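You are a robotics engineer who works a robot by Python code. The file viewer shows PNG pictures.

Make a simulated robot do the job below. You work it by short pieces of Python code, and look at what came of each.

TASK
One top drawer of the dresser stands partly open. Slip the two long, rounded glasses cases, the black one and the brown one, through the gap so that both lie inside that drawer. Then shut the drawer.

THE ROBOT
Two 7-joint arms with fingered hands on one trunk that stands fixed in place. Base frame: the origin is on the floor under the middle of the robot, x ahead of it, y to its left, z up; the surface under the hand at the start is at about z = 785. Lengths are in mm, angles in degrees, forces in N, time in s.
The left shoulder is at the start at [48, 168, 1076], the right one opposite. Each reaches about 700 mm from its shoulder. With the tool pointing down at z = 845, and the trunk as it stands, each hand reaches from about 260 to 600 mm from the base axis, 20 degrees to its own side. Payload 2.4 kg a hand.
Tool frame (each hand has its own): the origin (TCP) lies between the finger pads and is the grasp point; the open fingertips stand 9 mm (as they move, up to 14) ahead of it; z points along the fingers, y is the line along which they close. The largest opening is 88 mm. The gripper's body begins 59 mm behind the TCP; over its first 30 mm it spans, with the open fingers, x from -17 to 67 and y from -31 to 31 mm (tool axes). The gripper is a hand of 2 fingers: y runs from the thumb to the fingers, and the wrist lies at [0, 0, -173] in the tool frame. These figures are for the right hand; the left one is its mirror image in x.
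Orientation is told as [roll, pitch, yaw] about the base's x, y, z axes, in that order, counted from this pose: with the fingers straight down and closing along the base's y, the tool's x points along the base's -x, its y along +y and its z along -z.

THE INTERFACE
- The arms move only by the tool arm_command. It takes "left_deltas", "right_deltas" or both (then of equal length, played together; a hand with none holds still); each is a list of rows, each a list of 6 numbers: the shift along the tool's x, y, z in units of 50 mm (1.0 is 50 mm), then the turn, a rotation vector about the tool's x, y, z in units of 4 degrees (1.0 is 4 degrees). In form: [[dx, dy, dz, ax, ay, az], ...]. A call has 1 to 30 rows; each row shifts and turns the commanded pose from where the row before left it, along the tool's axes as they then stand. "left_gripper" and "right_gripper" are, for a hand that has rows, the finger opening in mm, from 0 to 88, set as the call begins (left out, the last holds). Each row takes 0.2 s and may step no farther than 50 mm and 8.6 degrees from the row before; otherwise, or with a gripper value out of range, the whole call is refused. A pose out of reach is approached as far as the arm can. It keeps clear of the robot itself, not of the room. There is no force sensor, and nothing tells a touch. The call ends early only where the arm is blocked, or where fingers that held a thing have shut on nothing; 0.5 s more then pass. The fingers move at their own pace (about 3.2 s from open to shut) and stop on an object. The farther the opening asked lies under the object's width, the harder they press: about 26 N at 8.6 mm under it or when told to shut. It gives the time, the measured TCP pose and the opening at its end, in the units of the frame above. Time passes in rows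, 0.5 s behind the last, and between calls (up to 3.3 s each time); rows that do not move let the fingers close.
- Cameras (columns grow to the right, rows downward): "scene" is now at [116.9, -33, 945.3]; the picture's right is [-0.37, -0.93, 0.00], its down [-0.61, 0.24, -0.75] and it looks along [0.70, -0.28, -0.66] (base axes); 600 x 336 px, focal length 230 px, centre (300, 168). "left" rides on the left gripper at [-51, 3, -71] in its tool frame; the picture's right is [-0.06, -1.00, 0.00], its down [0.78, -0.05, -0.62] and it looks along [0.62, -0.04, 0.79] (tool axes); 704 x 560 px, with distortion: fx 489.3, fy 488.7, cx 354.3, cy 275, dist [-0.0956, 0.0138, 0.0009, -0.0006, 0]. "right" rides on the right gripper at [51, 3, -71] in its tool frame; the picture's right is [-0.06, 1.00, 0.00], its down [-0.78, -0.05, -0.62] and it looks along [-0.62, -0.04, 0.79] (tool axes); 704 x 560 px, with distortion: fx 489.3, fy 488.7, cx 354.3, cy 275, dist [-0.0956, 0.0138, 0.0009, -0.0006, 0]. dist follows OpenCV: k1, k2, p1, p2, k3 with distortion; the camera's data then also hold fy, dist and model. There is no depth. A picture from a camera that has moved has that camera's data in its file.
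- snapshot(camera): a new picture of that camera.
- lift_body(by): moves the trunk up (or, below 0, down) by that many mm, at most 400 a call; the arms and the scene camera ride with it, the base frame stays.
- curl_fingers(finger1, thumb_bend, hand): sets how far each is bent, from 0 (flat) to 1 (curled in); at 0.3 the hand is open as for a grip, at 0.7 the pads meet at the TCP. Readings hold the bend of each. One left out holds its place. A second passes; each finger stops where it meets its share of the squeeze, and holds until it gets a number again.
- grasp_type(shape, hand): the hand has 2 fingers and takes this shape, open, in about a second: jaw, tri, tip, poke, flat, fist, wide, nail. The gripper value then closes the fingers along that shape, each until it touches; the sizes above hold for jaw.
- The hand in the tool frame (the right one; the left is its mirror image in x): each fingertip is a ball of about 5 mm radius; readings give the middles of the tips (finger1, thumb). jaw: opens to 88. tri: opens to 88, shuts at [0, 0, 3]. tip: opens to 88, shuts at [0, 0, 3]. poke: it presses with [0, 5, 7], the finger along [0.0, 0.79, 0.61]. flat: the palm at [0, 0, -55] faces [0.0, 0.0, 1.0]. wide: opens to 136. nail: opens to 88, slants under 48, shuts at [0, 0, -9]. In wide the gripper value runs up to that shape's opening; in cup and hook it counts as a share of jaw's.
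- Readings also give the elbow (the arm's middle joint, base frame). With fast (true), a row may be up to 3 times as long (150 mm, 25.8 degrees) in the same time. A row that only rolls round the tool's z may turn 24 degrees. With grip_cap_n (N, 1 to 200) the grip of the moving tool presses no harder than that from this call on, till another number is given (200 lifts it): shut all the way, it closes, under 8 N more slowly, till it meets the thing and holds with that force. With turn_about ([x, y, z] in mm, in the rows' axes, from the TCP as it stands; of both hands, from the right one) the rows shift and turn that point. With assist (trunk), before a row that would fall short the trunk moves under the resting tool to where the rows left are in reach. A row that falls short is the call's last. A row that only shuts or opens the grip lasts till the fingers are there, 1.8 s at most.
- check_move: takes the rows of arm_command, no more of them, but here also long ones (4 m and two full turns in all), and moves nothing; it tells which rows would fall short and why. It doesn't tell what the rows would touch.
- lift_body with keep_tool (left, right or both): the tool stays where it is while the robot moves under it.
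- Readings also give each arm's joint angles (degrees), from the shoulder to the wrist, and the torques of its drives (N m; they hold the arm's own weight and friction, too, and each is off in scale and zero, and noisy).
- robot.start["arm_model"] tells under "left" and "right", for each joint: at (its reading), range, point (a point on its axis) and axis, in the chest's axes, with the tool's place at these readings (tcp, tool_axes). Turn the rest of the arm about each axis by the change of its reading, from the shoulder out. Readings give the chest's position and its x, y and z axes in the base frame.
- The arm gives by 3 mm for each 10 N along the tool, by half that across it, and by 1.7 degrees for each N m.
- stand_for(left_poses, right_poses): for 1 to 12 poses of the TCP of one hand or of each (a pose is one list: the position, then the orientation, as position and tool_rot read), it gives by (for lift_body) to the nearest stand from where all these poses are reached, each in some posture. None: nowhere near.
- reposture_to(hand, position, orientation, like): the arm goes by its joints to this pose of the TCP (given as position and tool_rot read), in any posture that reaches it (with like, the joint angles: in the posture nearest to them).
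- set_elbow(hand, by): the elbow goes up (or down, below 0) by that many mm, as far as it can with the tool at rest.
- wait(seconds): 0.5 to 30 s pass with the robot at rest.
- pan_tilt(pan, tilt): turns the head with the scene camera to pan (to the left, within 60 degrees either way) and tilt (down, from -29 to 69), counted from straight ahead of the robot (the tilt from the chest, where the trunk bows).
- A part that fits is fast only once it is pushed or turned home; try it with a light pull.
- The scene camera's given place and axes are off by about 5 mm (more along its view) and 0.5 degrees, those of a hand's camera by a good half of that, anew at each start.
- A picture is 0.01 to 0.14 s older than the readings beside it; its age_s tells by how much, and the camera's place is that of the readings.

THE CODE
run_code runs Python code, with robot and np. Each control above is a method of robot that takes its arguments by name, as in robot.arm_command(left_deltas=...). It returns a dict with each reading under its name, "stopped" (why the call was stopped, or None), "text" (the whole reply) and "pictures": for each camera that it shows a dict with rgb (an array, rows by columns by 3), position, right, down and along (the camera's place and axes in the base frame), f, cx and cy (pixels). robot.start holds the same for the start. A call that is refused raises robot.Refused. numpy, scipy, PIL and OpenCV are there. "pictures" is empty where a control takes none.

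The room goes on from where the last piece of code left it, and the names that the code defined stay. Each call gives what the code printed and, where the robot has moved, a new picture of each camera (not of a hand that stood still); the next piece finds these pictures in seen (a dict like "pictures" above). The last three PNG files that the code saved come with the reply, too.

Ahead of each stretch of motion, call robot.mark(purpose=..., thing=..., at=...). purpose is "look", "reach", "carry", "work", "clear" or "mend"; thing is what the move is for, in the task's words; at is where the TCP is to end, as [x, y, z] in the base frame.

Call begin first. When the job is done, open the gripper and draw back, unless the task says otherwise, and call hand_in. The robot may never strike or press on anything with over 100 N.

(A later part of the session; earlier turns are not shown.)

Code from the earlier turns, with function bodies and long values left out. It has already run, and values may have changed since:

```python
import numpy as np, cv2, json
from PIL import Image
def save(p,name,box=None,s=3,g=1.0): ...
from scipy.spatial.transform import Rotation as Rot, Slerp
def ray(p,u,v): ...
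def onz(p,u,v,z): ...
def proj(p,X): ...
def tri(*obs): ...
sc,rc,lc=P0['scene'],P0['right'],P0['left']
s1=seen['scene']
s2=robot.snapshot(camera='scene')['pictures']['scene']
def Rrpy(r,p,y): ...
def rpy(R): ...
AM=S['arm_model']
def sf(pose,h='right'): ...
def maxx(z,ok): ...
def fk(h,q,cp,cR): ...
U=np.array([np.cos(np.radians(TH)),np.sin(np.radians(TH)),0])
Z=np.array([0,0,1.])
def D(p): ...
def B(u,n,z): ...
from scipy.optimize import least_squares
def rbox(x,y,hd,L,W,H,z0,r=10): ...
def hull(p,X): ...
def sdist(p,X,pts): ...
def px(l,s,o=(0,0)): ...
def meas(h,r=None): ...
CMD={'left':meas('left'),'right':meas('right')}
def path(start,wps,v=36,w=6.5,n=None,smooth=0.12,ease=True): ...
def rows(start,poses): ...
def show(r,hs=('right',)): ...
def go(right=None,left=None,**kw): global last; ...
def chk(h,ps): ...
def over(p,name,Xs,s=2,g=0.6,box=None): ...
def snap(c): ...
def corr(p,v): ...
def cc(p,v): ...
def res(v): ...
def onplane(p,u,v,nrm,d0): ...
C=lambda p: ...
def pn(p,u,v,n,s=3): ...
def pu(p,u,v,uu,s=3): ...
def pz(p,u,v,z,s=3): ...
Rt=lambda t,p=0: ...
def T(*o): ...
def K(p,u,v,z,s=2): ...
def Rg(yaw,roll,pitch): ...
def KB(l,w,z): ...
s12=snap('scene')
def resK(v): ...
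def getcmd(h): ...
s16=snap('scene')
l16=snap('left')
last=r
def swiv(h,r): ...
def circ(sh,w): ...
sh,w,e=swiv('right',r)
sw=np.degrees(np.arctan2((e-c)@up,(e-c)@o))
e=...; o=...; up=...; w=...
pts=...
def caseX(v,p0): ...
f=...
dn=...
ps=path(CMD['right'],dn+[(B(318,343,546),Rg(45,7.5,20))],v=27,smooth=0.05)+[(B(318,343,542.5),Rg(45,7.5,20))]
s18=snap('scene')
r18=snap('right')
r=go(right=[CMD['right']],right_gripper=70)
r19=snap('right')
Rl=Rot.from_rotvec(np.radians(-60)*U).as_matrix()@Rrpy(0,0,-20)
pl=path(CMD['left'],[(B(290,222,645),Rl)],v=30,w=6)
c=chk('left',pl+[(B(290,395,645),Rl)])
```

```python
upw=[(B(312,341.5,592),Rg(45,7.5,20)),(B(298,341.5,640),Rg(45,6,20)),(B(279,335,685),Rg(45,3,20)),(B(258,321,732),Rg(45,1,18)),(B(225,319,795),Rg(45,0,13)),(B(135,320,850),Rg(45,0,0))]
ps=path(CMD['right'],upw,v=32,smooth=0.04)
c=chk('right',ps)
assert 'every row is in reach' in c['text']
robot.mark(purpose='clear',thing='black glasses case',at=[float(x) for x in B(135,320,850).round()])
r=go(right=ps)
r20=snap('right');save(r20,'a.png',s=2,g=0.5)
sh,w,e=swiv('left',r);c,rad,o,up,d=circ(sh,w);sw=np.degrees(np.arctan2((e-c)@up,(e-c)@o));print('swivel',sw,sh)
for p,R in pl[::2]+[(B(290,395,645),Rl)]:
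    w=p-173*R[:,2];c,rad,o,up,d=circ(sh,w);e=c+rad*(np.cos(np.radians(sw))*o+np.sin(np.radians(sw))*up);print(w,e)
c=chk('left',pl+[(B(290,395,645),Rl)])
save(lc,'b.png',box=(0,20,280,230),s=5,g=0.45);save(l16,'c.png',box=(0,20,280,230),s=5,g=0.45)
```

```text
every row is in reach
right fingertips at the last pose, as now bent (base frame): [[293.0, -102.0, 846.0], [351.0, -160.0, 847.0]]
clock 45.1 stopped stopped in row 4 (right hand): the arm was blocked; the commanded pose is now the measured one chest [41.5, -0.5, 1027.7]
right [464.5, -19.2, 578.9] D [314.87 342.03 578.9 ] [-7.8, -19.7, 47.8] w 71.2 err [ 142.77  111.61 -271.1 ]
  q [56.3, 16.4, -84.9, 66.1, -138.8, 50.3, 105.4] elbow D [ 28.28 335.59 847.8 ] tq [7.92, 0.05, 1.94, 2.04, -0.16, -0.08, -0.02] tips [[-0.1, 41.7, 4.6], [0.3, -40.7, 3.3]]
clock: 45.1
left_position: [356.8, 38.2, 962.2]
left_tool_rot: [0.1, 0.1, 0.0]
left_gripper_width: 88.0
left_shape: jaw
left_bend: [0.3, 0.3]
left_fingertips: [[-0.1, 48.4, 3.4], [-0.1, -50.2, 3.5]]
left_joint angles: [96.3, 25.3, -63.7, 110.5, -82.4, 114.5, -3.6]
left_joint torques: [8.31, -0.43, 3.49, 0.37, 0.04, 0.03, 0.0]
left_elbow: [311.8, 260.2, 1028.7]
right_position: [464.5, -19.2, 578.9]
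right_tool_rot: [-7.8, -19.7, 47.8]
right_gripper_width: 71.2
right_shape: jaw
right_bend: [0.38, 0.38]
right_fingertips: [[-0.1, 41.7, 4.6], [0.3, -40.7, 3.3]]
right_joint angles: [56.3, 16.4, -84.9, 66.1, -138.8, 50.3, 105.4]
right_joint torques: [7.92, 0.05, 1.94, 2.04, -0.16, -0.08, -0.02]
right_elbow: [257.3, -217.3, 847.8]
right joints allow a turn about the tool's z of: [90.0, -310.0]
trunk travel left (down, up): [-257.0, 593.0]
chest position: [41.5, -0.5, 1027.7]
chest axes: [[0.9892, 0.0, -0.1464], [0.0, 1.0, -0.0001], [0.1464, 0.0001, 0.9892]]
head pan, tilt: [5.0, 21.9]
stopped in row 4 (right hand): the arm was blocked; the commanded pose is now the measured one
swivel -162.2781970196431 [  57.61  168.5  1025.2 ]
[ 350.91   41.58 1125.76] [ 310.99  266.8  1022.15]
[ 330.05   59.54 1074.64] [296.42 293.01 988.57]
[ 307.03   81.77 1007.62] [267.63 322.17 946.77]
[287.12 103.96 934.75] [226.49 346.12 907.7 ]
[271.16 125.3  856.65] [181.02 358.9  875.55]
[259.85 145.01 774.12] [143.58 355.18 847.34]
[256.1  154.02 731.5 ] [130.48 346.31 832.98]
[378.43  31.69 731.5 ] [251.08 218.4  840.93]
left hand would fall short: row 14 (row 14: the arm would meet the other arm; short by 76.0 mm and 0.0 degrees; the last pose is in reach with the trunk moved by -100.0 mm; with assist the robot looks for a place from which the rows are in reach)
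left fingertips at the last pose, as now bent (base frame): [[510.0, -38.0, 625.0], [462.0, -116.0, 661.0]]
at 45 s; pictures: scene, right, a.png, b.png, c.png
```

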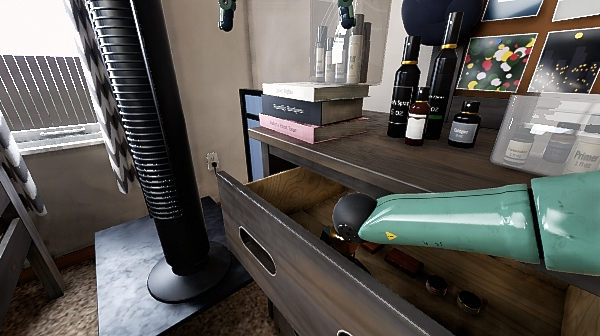

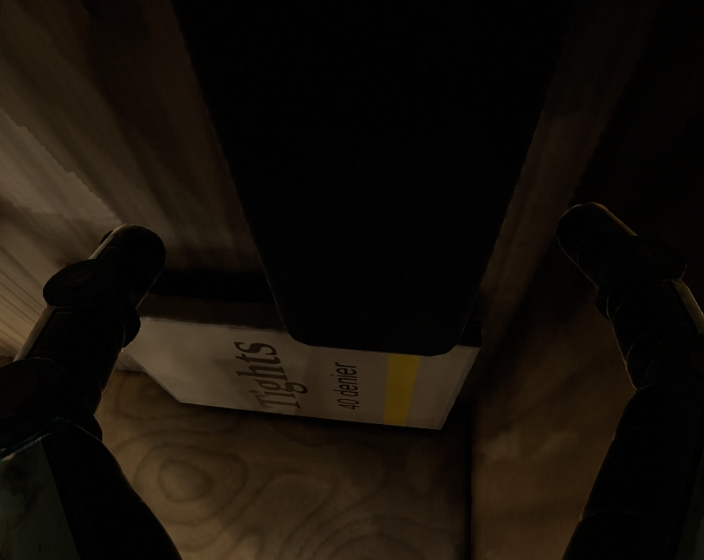

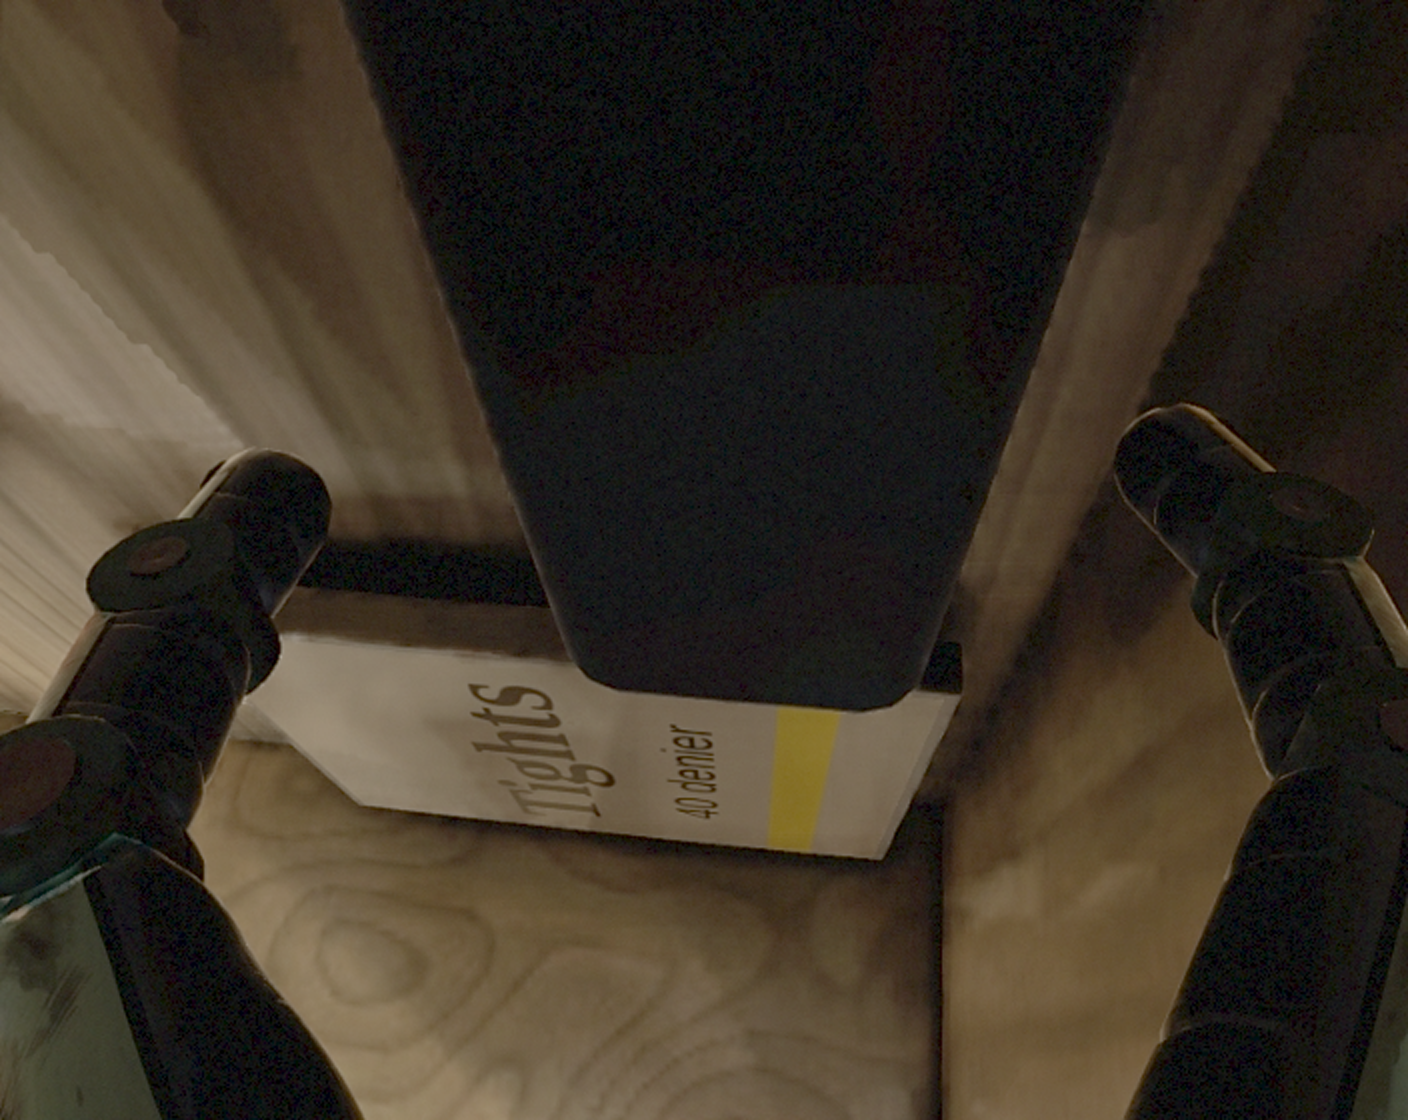

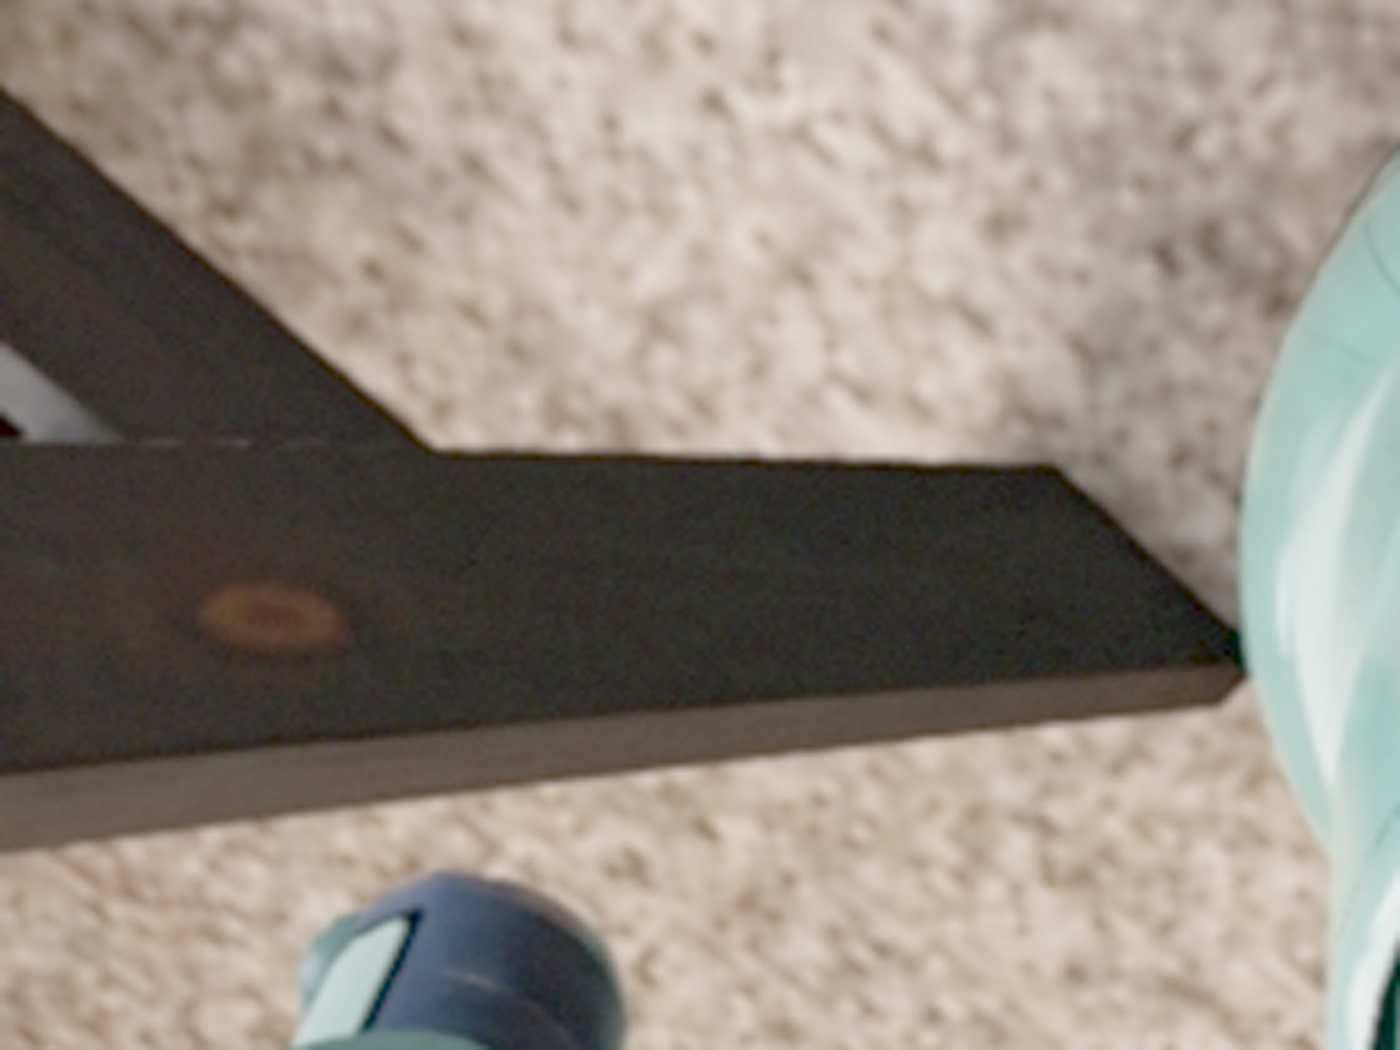

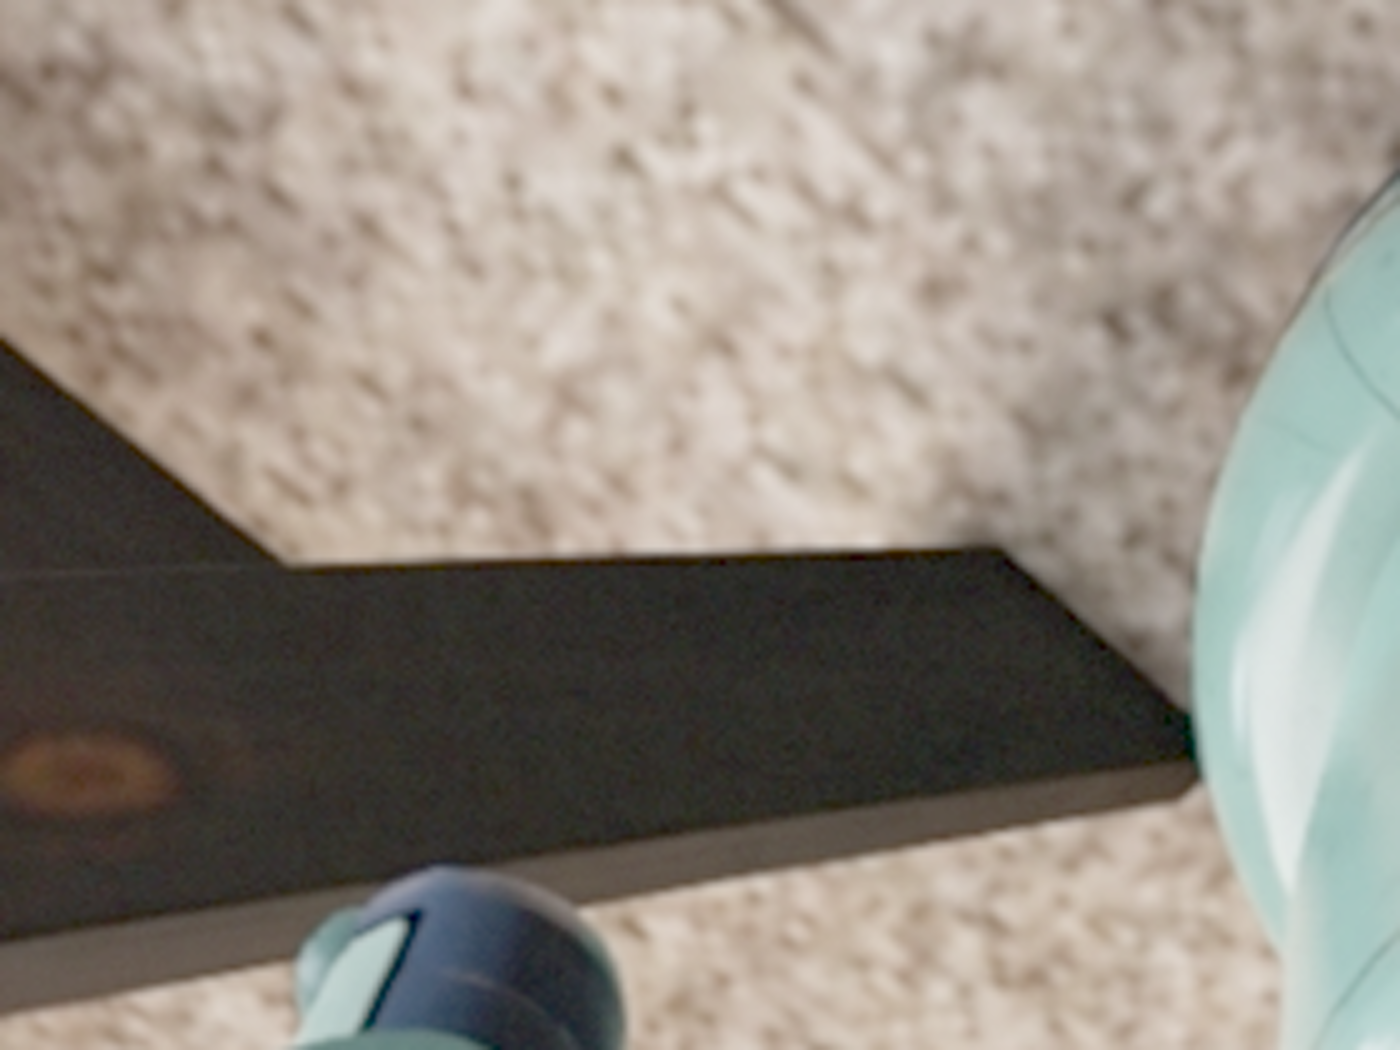

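```python
CMD['right']=meas('right')
s20=snap('scene');l20=snap('left')
sh,w,e=swiv('right',last);print(D(sh),D(w),D(e))
def draw(p,name,lines,s=3,g=0.55,box=None):
    im=(255*(p['rgb']/255.0)**g).astype(np.uint8);im=cv2.resize(im,None,fx=s,fy=s,interpolation=cv2.INTER_CUBIC)
    for L in lines: cv2.polylines(im,[((proj(C(p),L)+.5)*s).astype(np.int32)],False,(255,255,0),1)
    if box: im=im[box[1]*s:box[3]*s,box[0]*s:box[2]*s]
    Image.fromarray(im).save(name)
Ls=[np.linspace(w,e,20),np.linspace(B(60,378,785),B(300,378,785),20),np.linspace(B(60,378,762),B(300,378,762),20),np.linspace(B(60,274,715),B(300,274,715),20)]
draw(s20,'a.png',Ls);draw(l20,'b.png',Ls,s=4,box=(380,0,704,280))
draw(s18,'c.png',Ls[1:])
```

```text
[ -77.52  158.94 1025.64] [256.02 321.4  740.27] [ 28.28 335.59 847.8 ]
at 45 s; pictures: a.png, b.png, c.png
```

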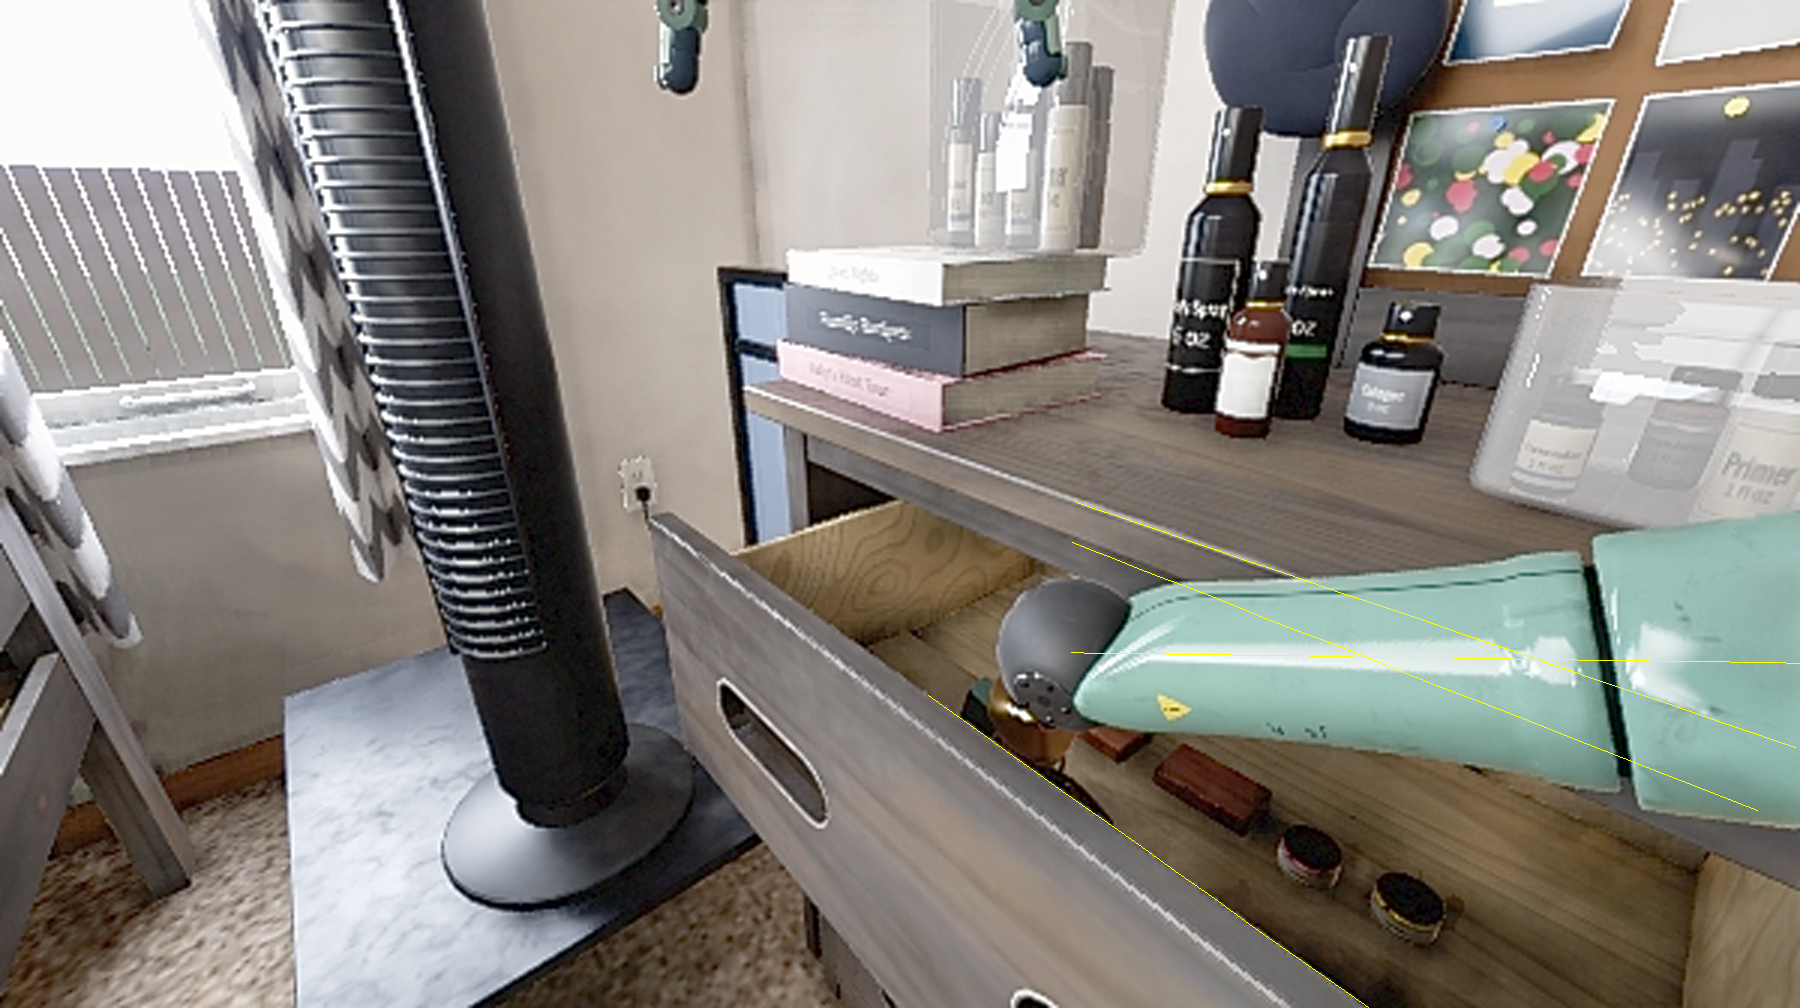

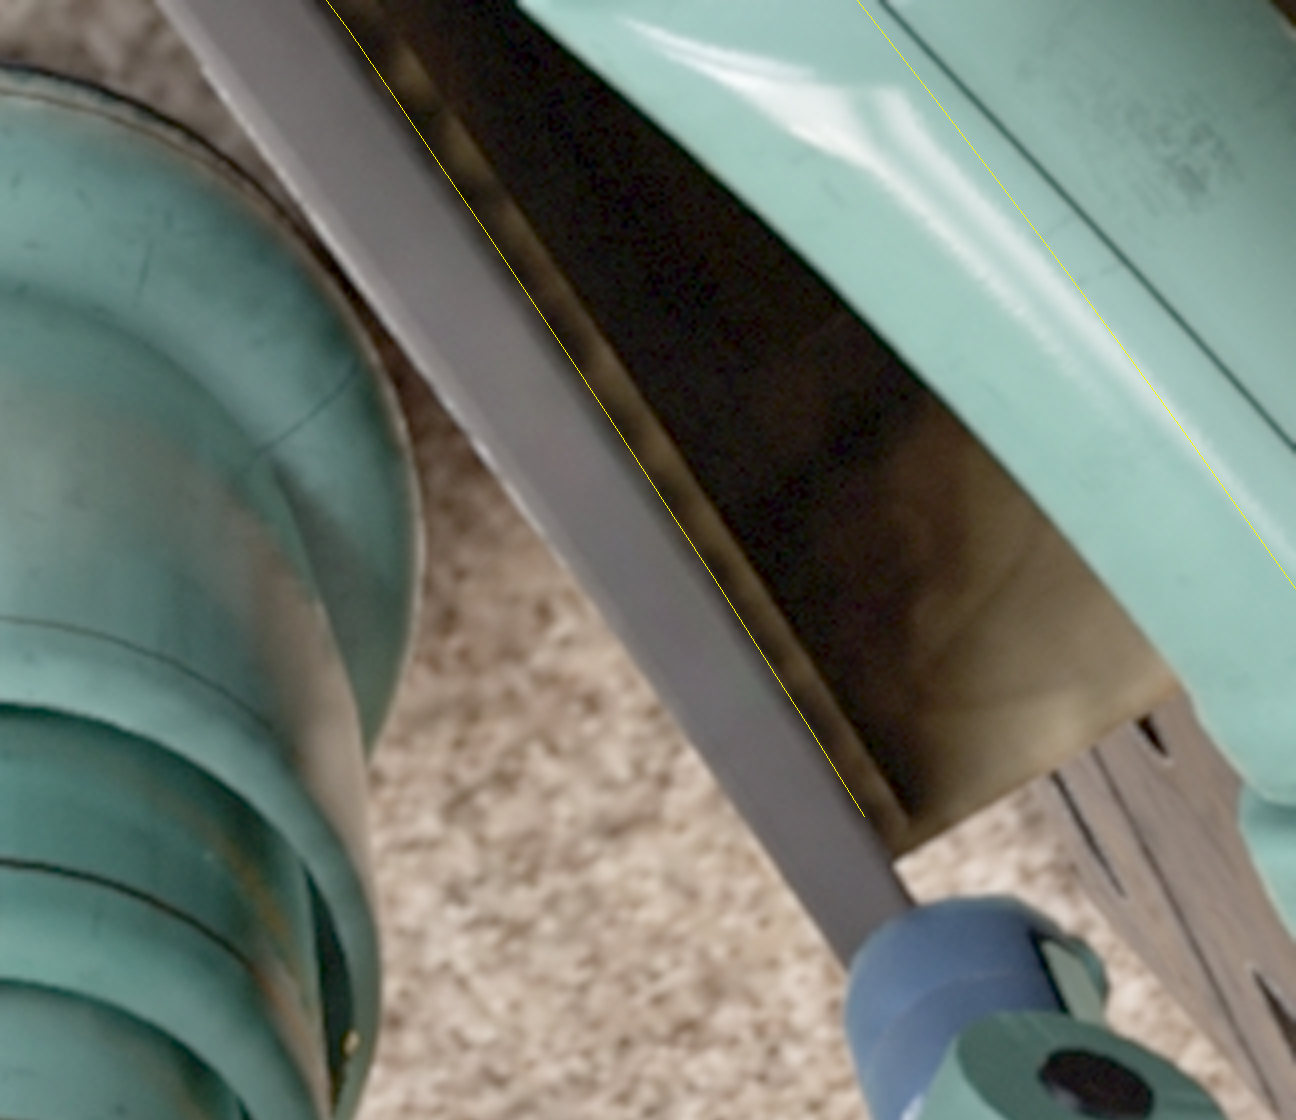

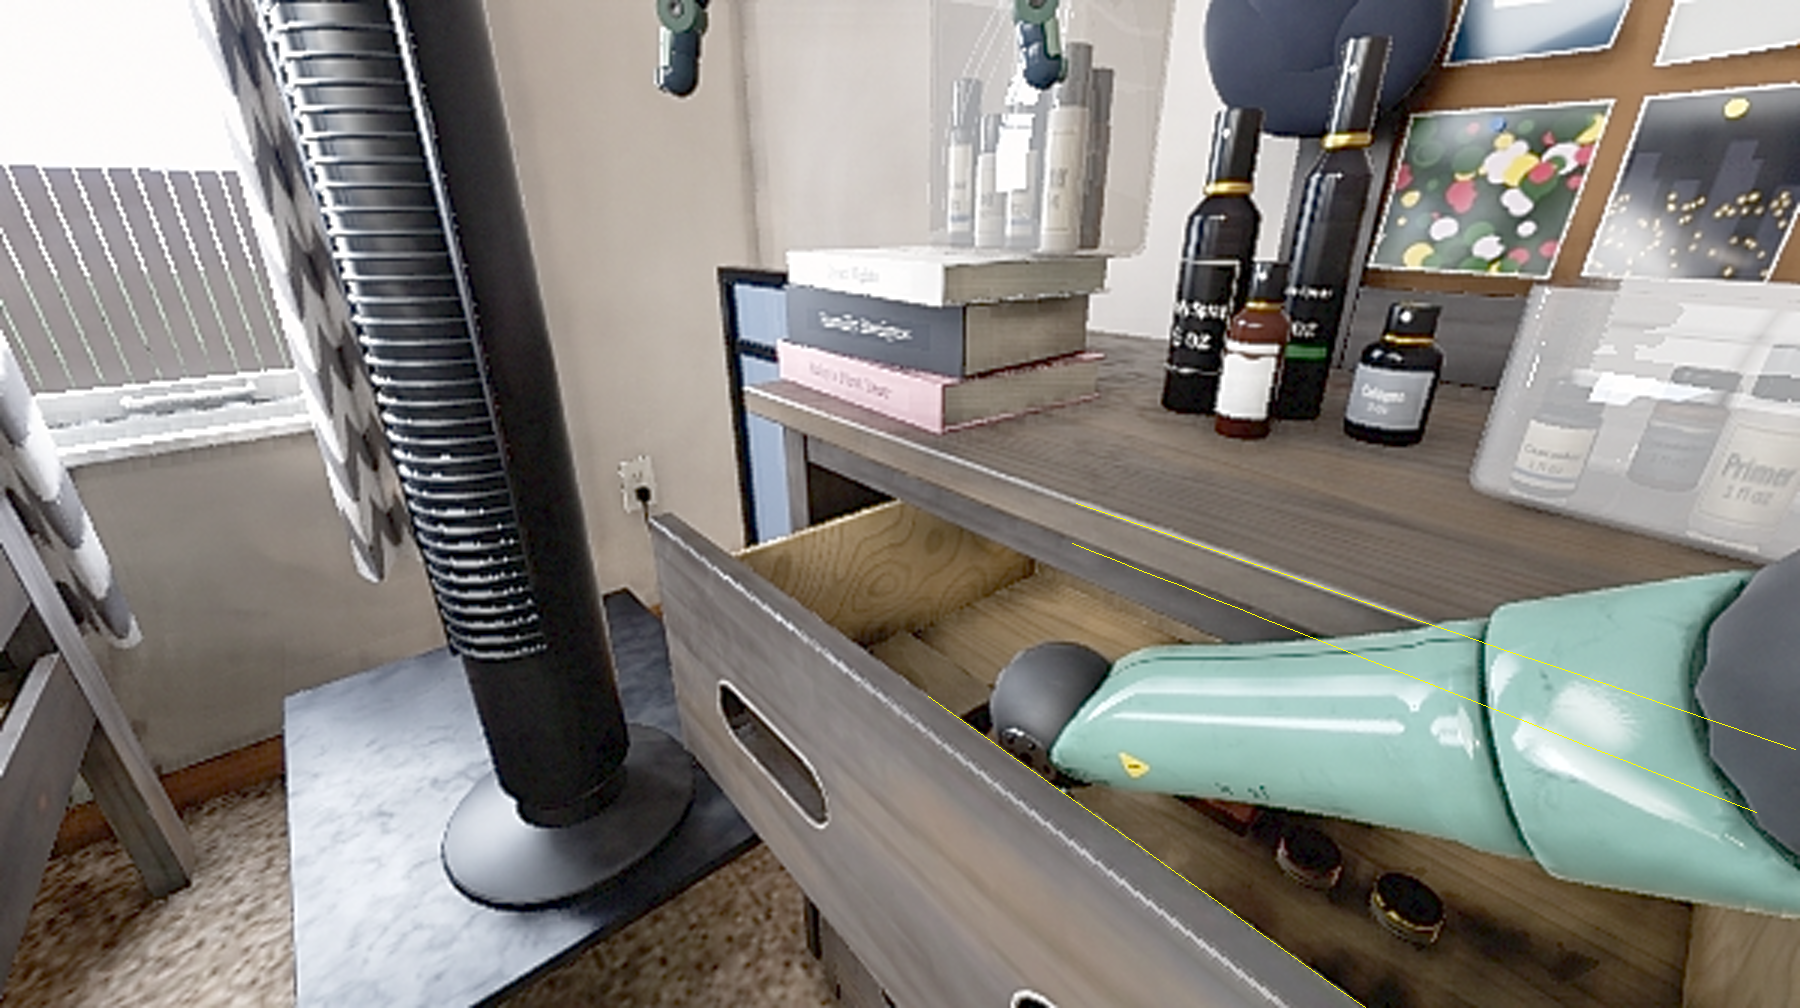

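```python
robot.mark(purpose='clear',thing='black glasses case',at=[float(x) for x in B(135,320,850).round()])
print(getcmd('right')-CMD['right'][0])
ps=path(CMD['right'],[(B(315,341,636),Rg(45,7.5,20))],v=10)
r=go(right=ps)
```

```text
[-0.87 -0.7  -0.12]
clock 47.2 stopped None chest [41.5, -0.5, 1027.7]
right [463.2, -18.4, 635.2] D [314.52 340.54 635.2 ] [-8.1, -20.0, 47.8] w 71.2 err [-0.66 -0.02 -0.8 ]
  q [60.1, 21.9, -82.6, 80.6, -138.2, 60.2, 109.1] elbow D [ 13.51 357.73 869.8 ] tq [8.11, -0.04, 2.21, 1.99, -0.1, -0.09, -0.06] tips [[-0.1, 41.7, 4.6], [0.3, -40.7, 3.3]]
at 47 s; pictures: scene, right
```

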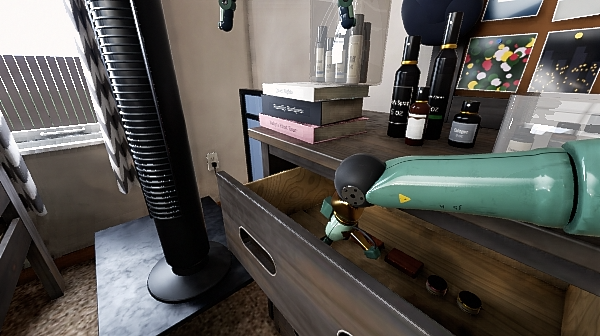

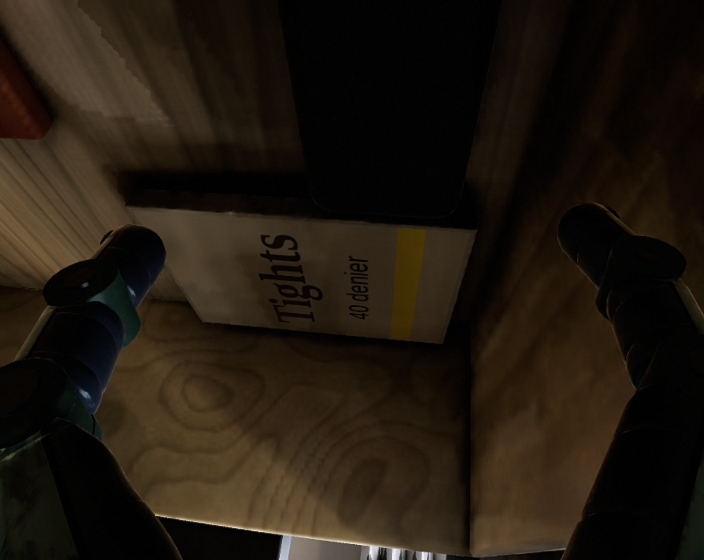

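```python
ps=path(CMD['right'],[(B(298,335,685),Rg(45,3,20)),(B(272,322,732),Rg(45,1,18)),(B(228,320,795),Rg(45,0,13)),(B(135,320,850),Rg(45,0,0))],v=22,smooth=0.05)
c=chk('right',ps)
assert 'every row is in reach' in c['text']
r=go(right=ps)
r21=snap('right');save(r21,'a.png',s=2,g=0.5)
c=chk('left',pl+[(B(290,395,645),Rl)])
```

```text
every row is in reach
right fingertips at the last pose, as now bent (base frame): [[291.0, -103.0, 845.0], [349.0, -161.0, 846.0]]
clock 50.8 stopped None chest [40.8, -0.3, 1026.9]
right [321.8, -132.0, 847.9] D [134.21 320.89 847.9 ] [0.0, 0.0, 45.0] w 71.2 err [ 0.07 -1.19 -2.1 ]
  q [79.7, 51.9, -69.4, 131.8, -94.9, 101.8, 122.3] elbow D [-90.58 423.2  974.3 ] tq [7.05, 1.3, 2.67, 0.7, 0.0, 0.04, -0.1] tips [[-0.1, 41.7, 4.6], [0.3, -40.7, 3.3]]
every row is in reach
left fingertips at the last pose, as now bent (base frame): [[510.0, -38.0, 625.0], [462.0, -116.0, 661.0]]
at 51 s; pictures: scene, right, a.png
```

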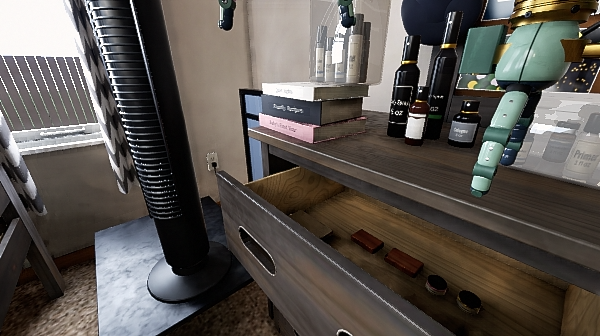

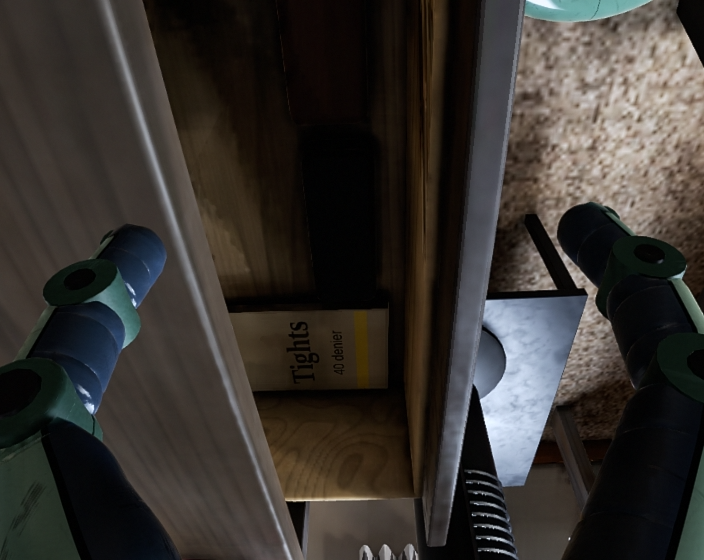

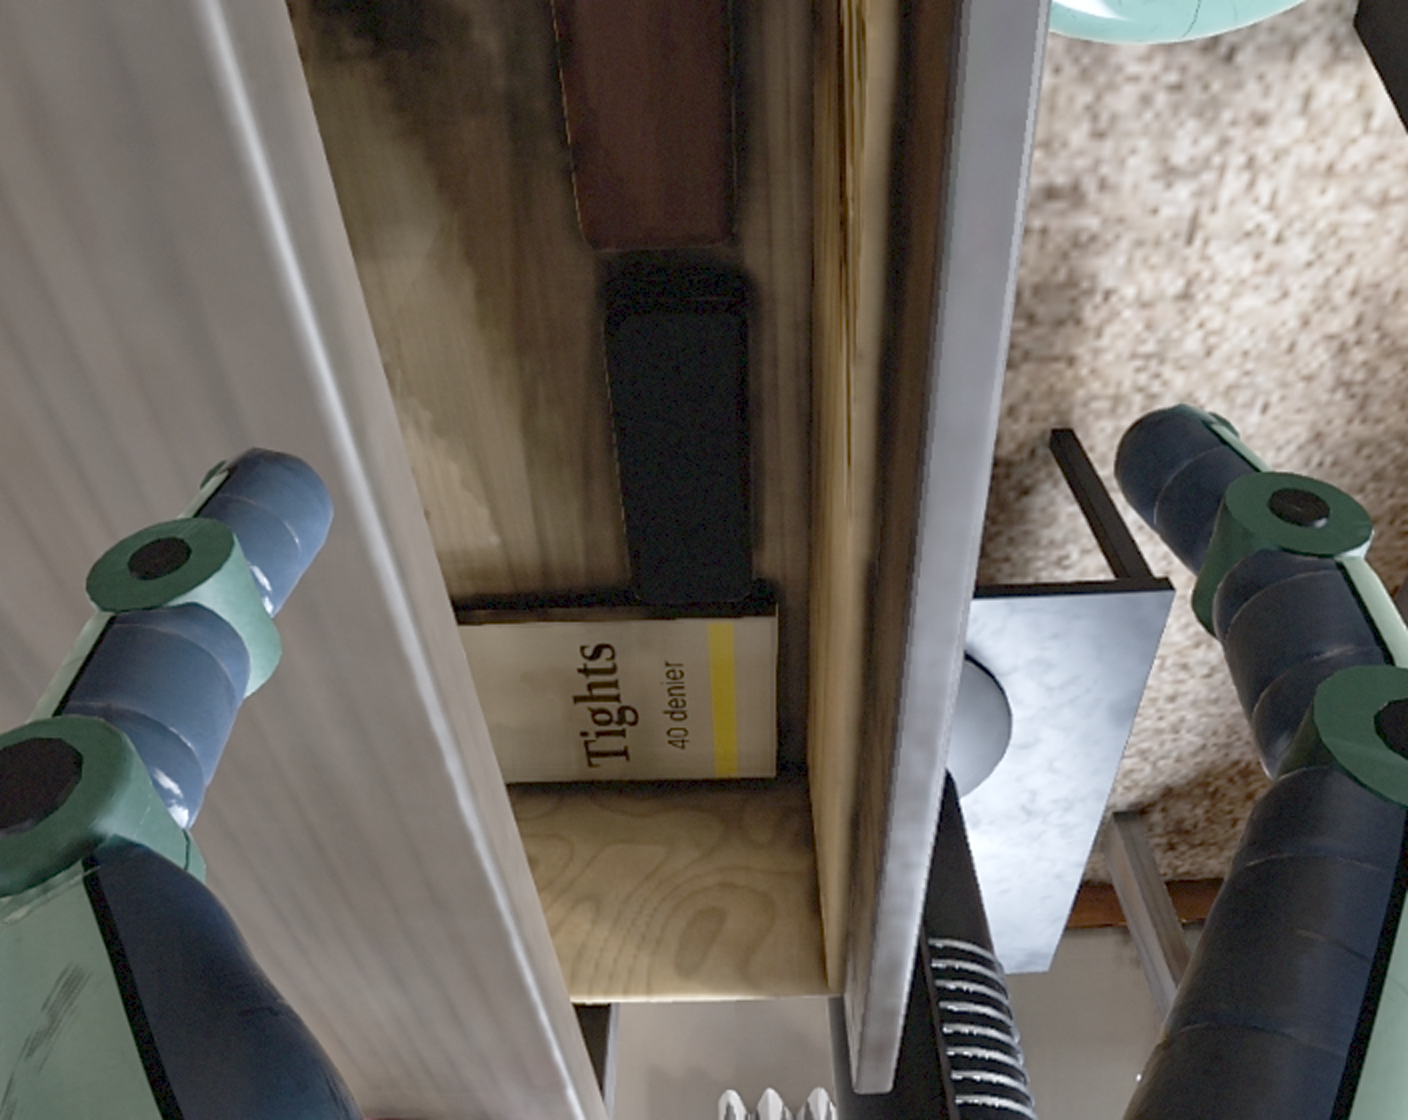

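```python
print('closed neighbour',pz(s1,884,552,715),pz(s1,1300,502,715),pz(sc,1338,540,715),pz(sc,1790,652,715),'open',pz(s1,864,815,715),pz(sc,1255,787,715),pz(r21,1050,5,715,2),pz(r21,892,1090,715,2))
Rl=Rot.from_rotvec(np.radians(-52)*U).as_matrix()@Rrpy(0,0,0)
pl=path(CMD['left'],[(B(288,208,715),Rot.from_rotvec(np.radians(-46)*U).as_matrix()@Rrpy(0,0,0)),(B(290,226,652),Rl)],v=25,w=6)
c=chk('left',pl+[(B(290,398,652),Rl)])
assert 'every row is in reach' in c['text']
robot.mark(purpose='reach',thing='drawer',at=[float(x) for x in B(290,226,652).round()])
r=go(left=pl,left_gripper=0)
s22=snap('scene');save(s22,'a.png',s=3,g=0.55)
r22=snap('right');save(r22,'b.png',s=2,g=0.55)
```

```text
closed neighbour [-35.14 402.53 715.  ] [-282.3   402.75  715.  ] [-36.18 399.09 715.  ] [-196.35  397.8   715.  ] open [ -4.08 257.18 715.  ] [ -5.18 257.8  715.  ] [115.31 253.75 715.  ] [594.66 253.4  715.  ]
every row is in reach
left fingertips at the last pose, as now bent (base frame): [[498.0, -39.0, 622.0], [479.0, -119.0, 677.0]]
clock 55.0 stopped None chest [39.3, -1.0, 1028.4]
left [365.8, 45.3, 652.1] D [290.69 226.63 652.1 ] [-42.4, -33.6, 13.7] w 14.2 err [0.93 0.05 0.1 ]
  q [21.9, 43.2, -58.3, 110.8, -164.2, 30.5, -21.9] elbow D [ 323.22 -151.67  823.4 ] tq [3.37, 2.63, 3.16, 2.68, -0.09, -0.09, 0.01] tips [[0.2, 0.6, 3.0], [-0.4, -24.0, 3.0]]
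at 56 s; pictures: scene, left, a.png, b.png
```

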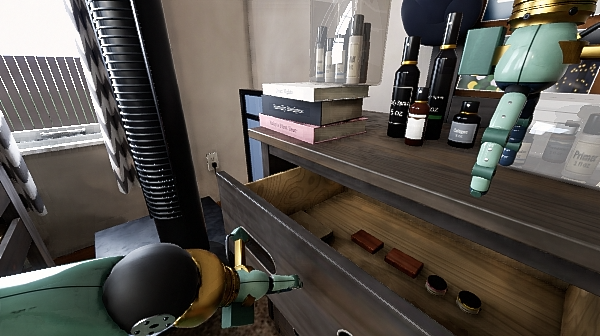

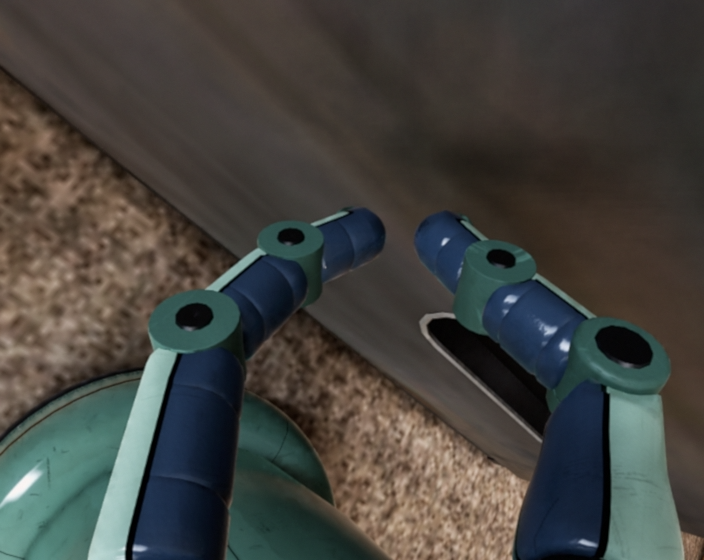

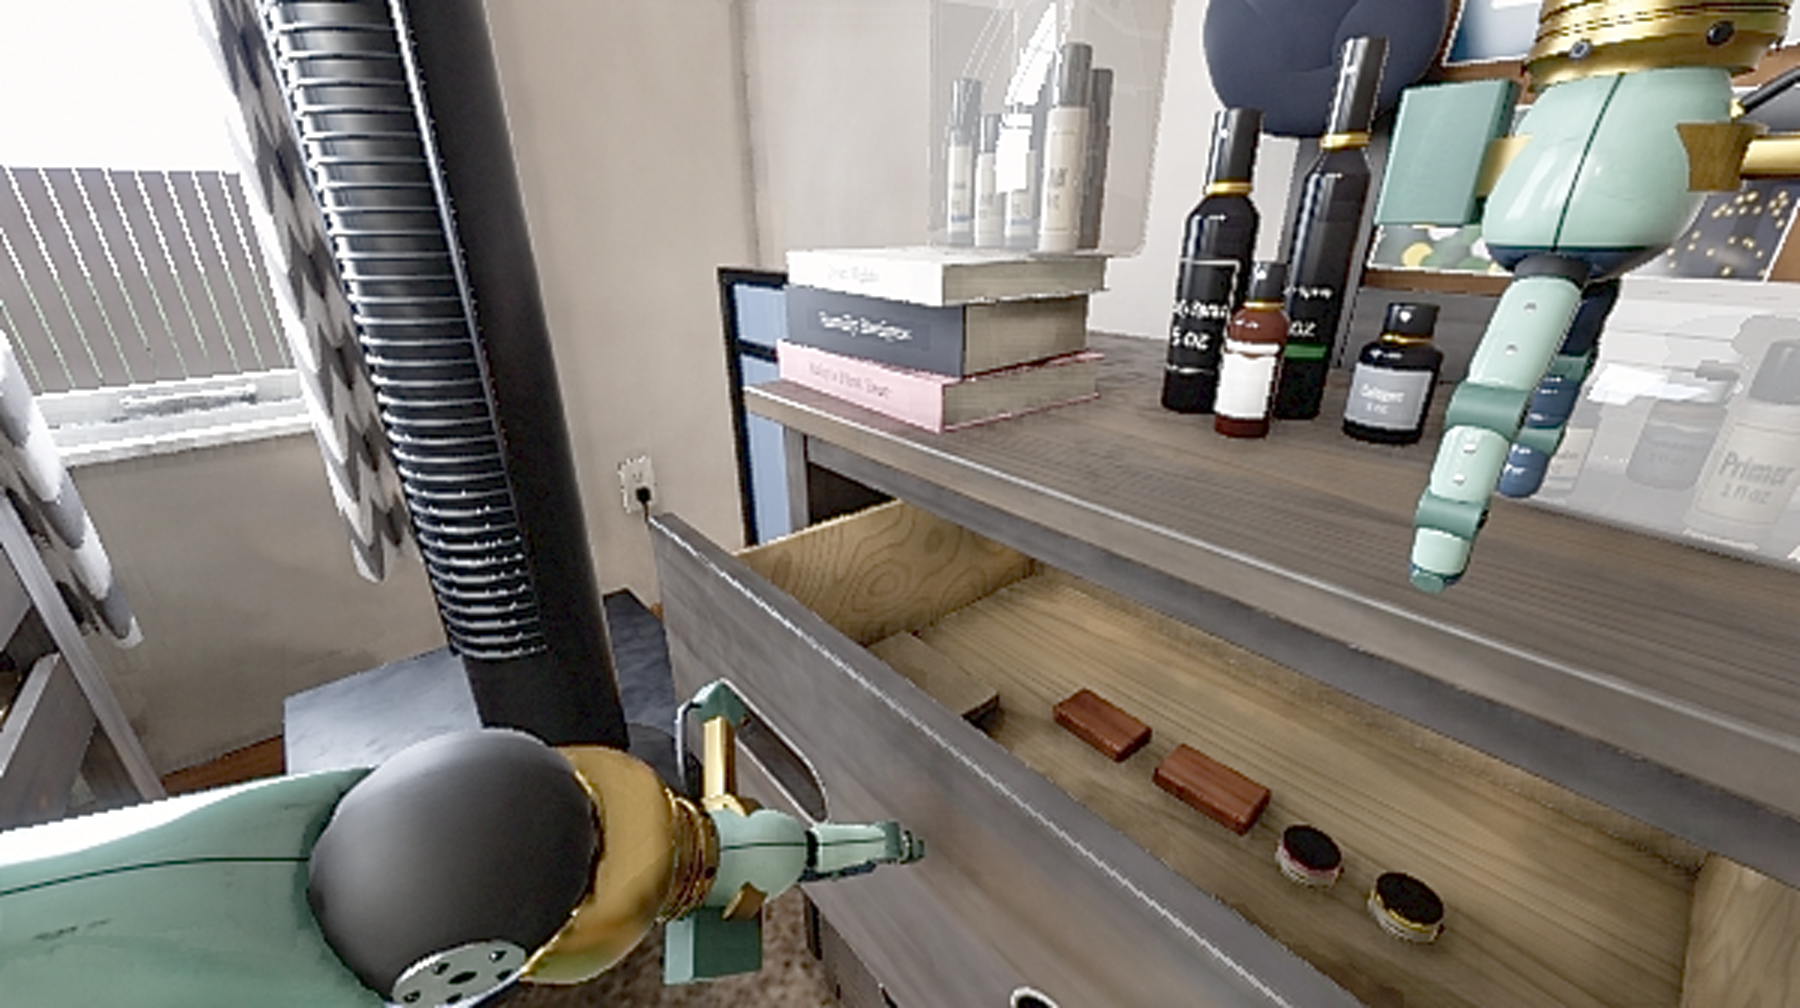

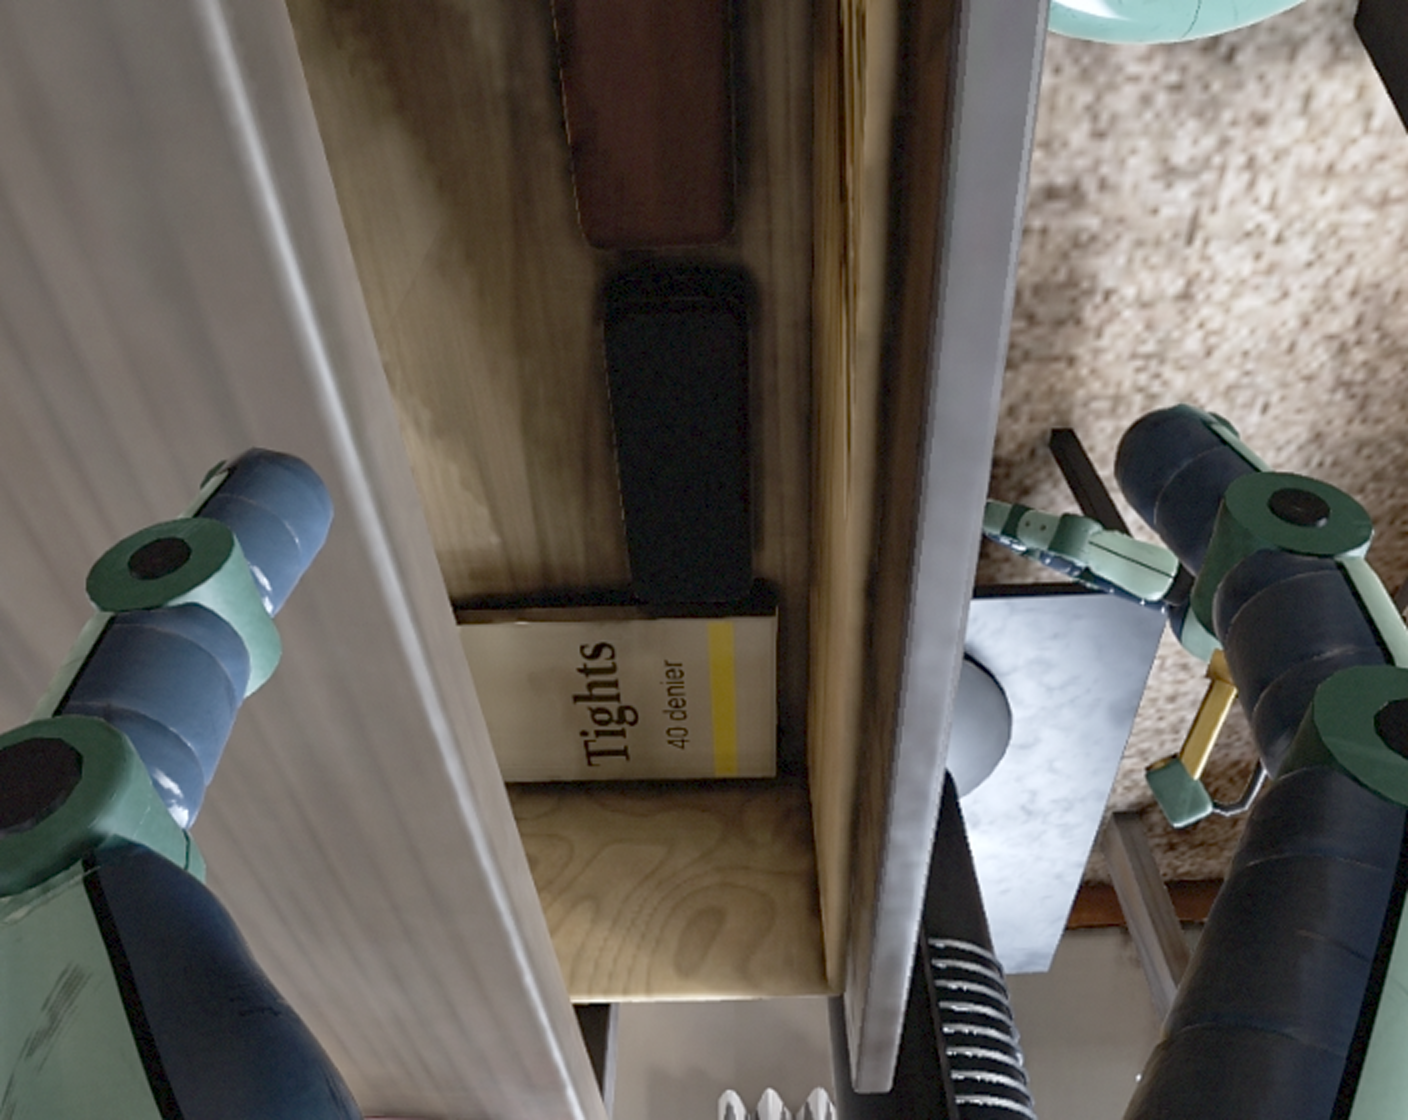

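```python
pp=path(CMD['left'],[(B(290,372,652),Rl)],v=12)
c=chk('left',pp)
assert 'every row is in reach' in c['text']
robot.mark(purpose='work',thing='drawer',at=[float(x) for x in B(290,389,652).round()])
r=go(left=pp)
s23=snap('scene');r23=snap('right')
Lc=[np.linspace(B(-5,399,715),B(592,399,715),20)]
draw(s23,'a.png',Lc);draw(r23,'b.png',[np.linspace(B(120,398,715),B(592,398,715),20)],s=2)
```

```text
every row is in reach
left fingertips at the last pose, as now bent (base frame): [[470.0, -59.0, 649.0], [467.0, -72.0, 658.0]]
clock 59.1 stopped None chest [39.1, -1.3, 1028.3]
left [467.0, -58.3, 652.1] D [288.99 371.44 652.1 ] [-42.2, -33.7, 13.5] w 0.0 err [-1.1  -0.32  0.1 ]
  q [37.5, 15.8, -58.1, 81.5, -154.7, 34.3, -35.5] elbow D [295.78 -14.64 801.1 ] tq [7.37, -1.35, 3.25, 2.95, -0.17, -0.4, -0.02] tips [[-0.3, 6.8, 6.4], [0.1, -0.3, 1.0]]
at 59 s; pictures: scene, left, a.png, b.png
```

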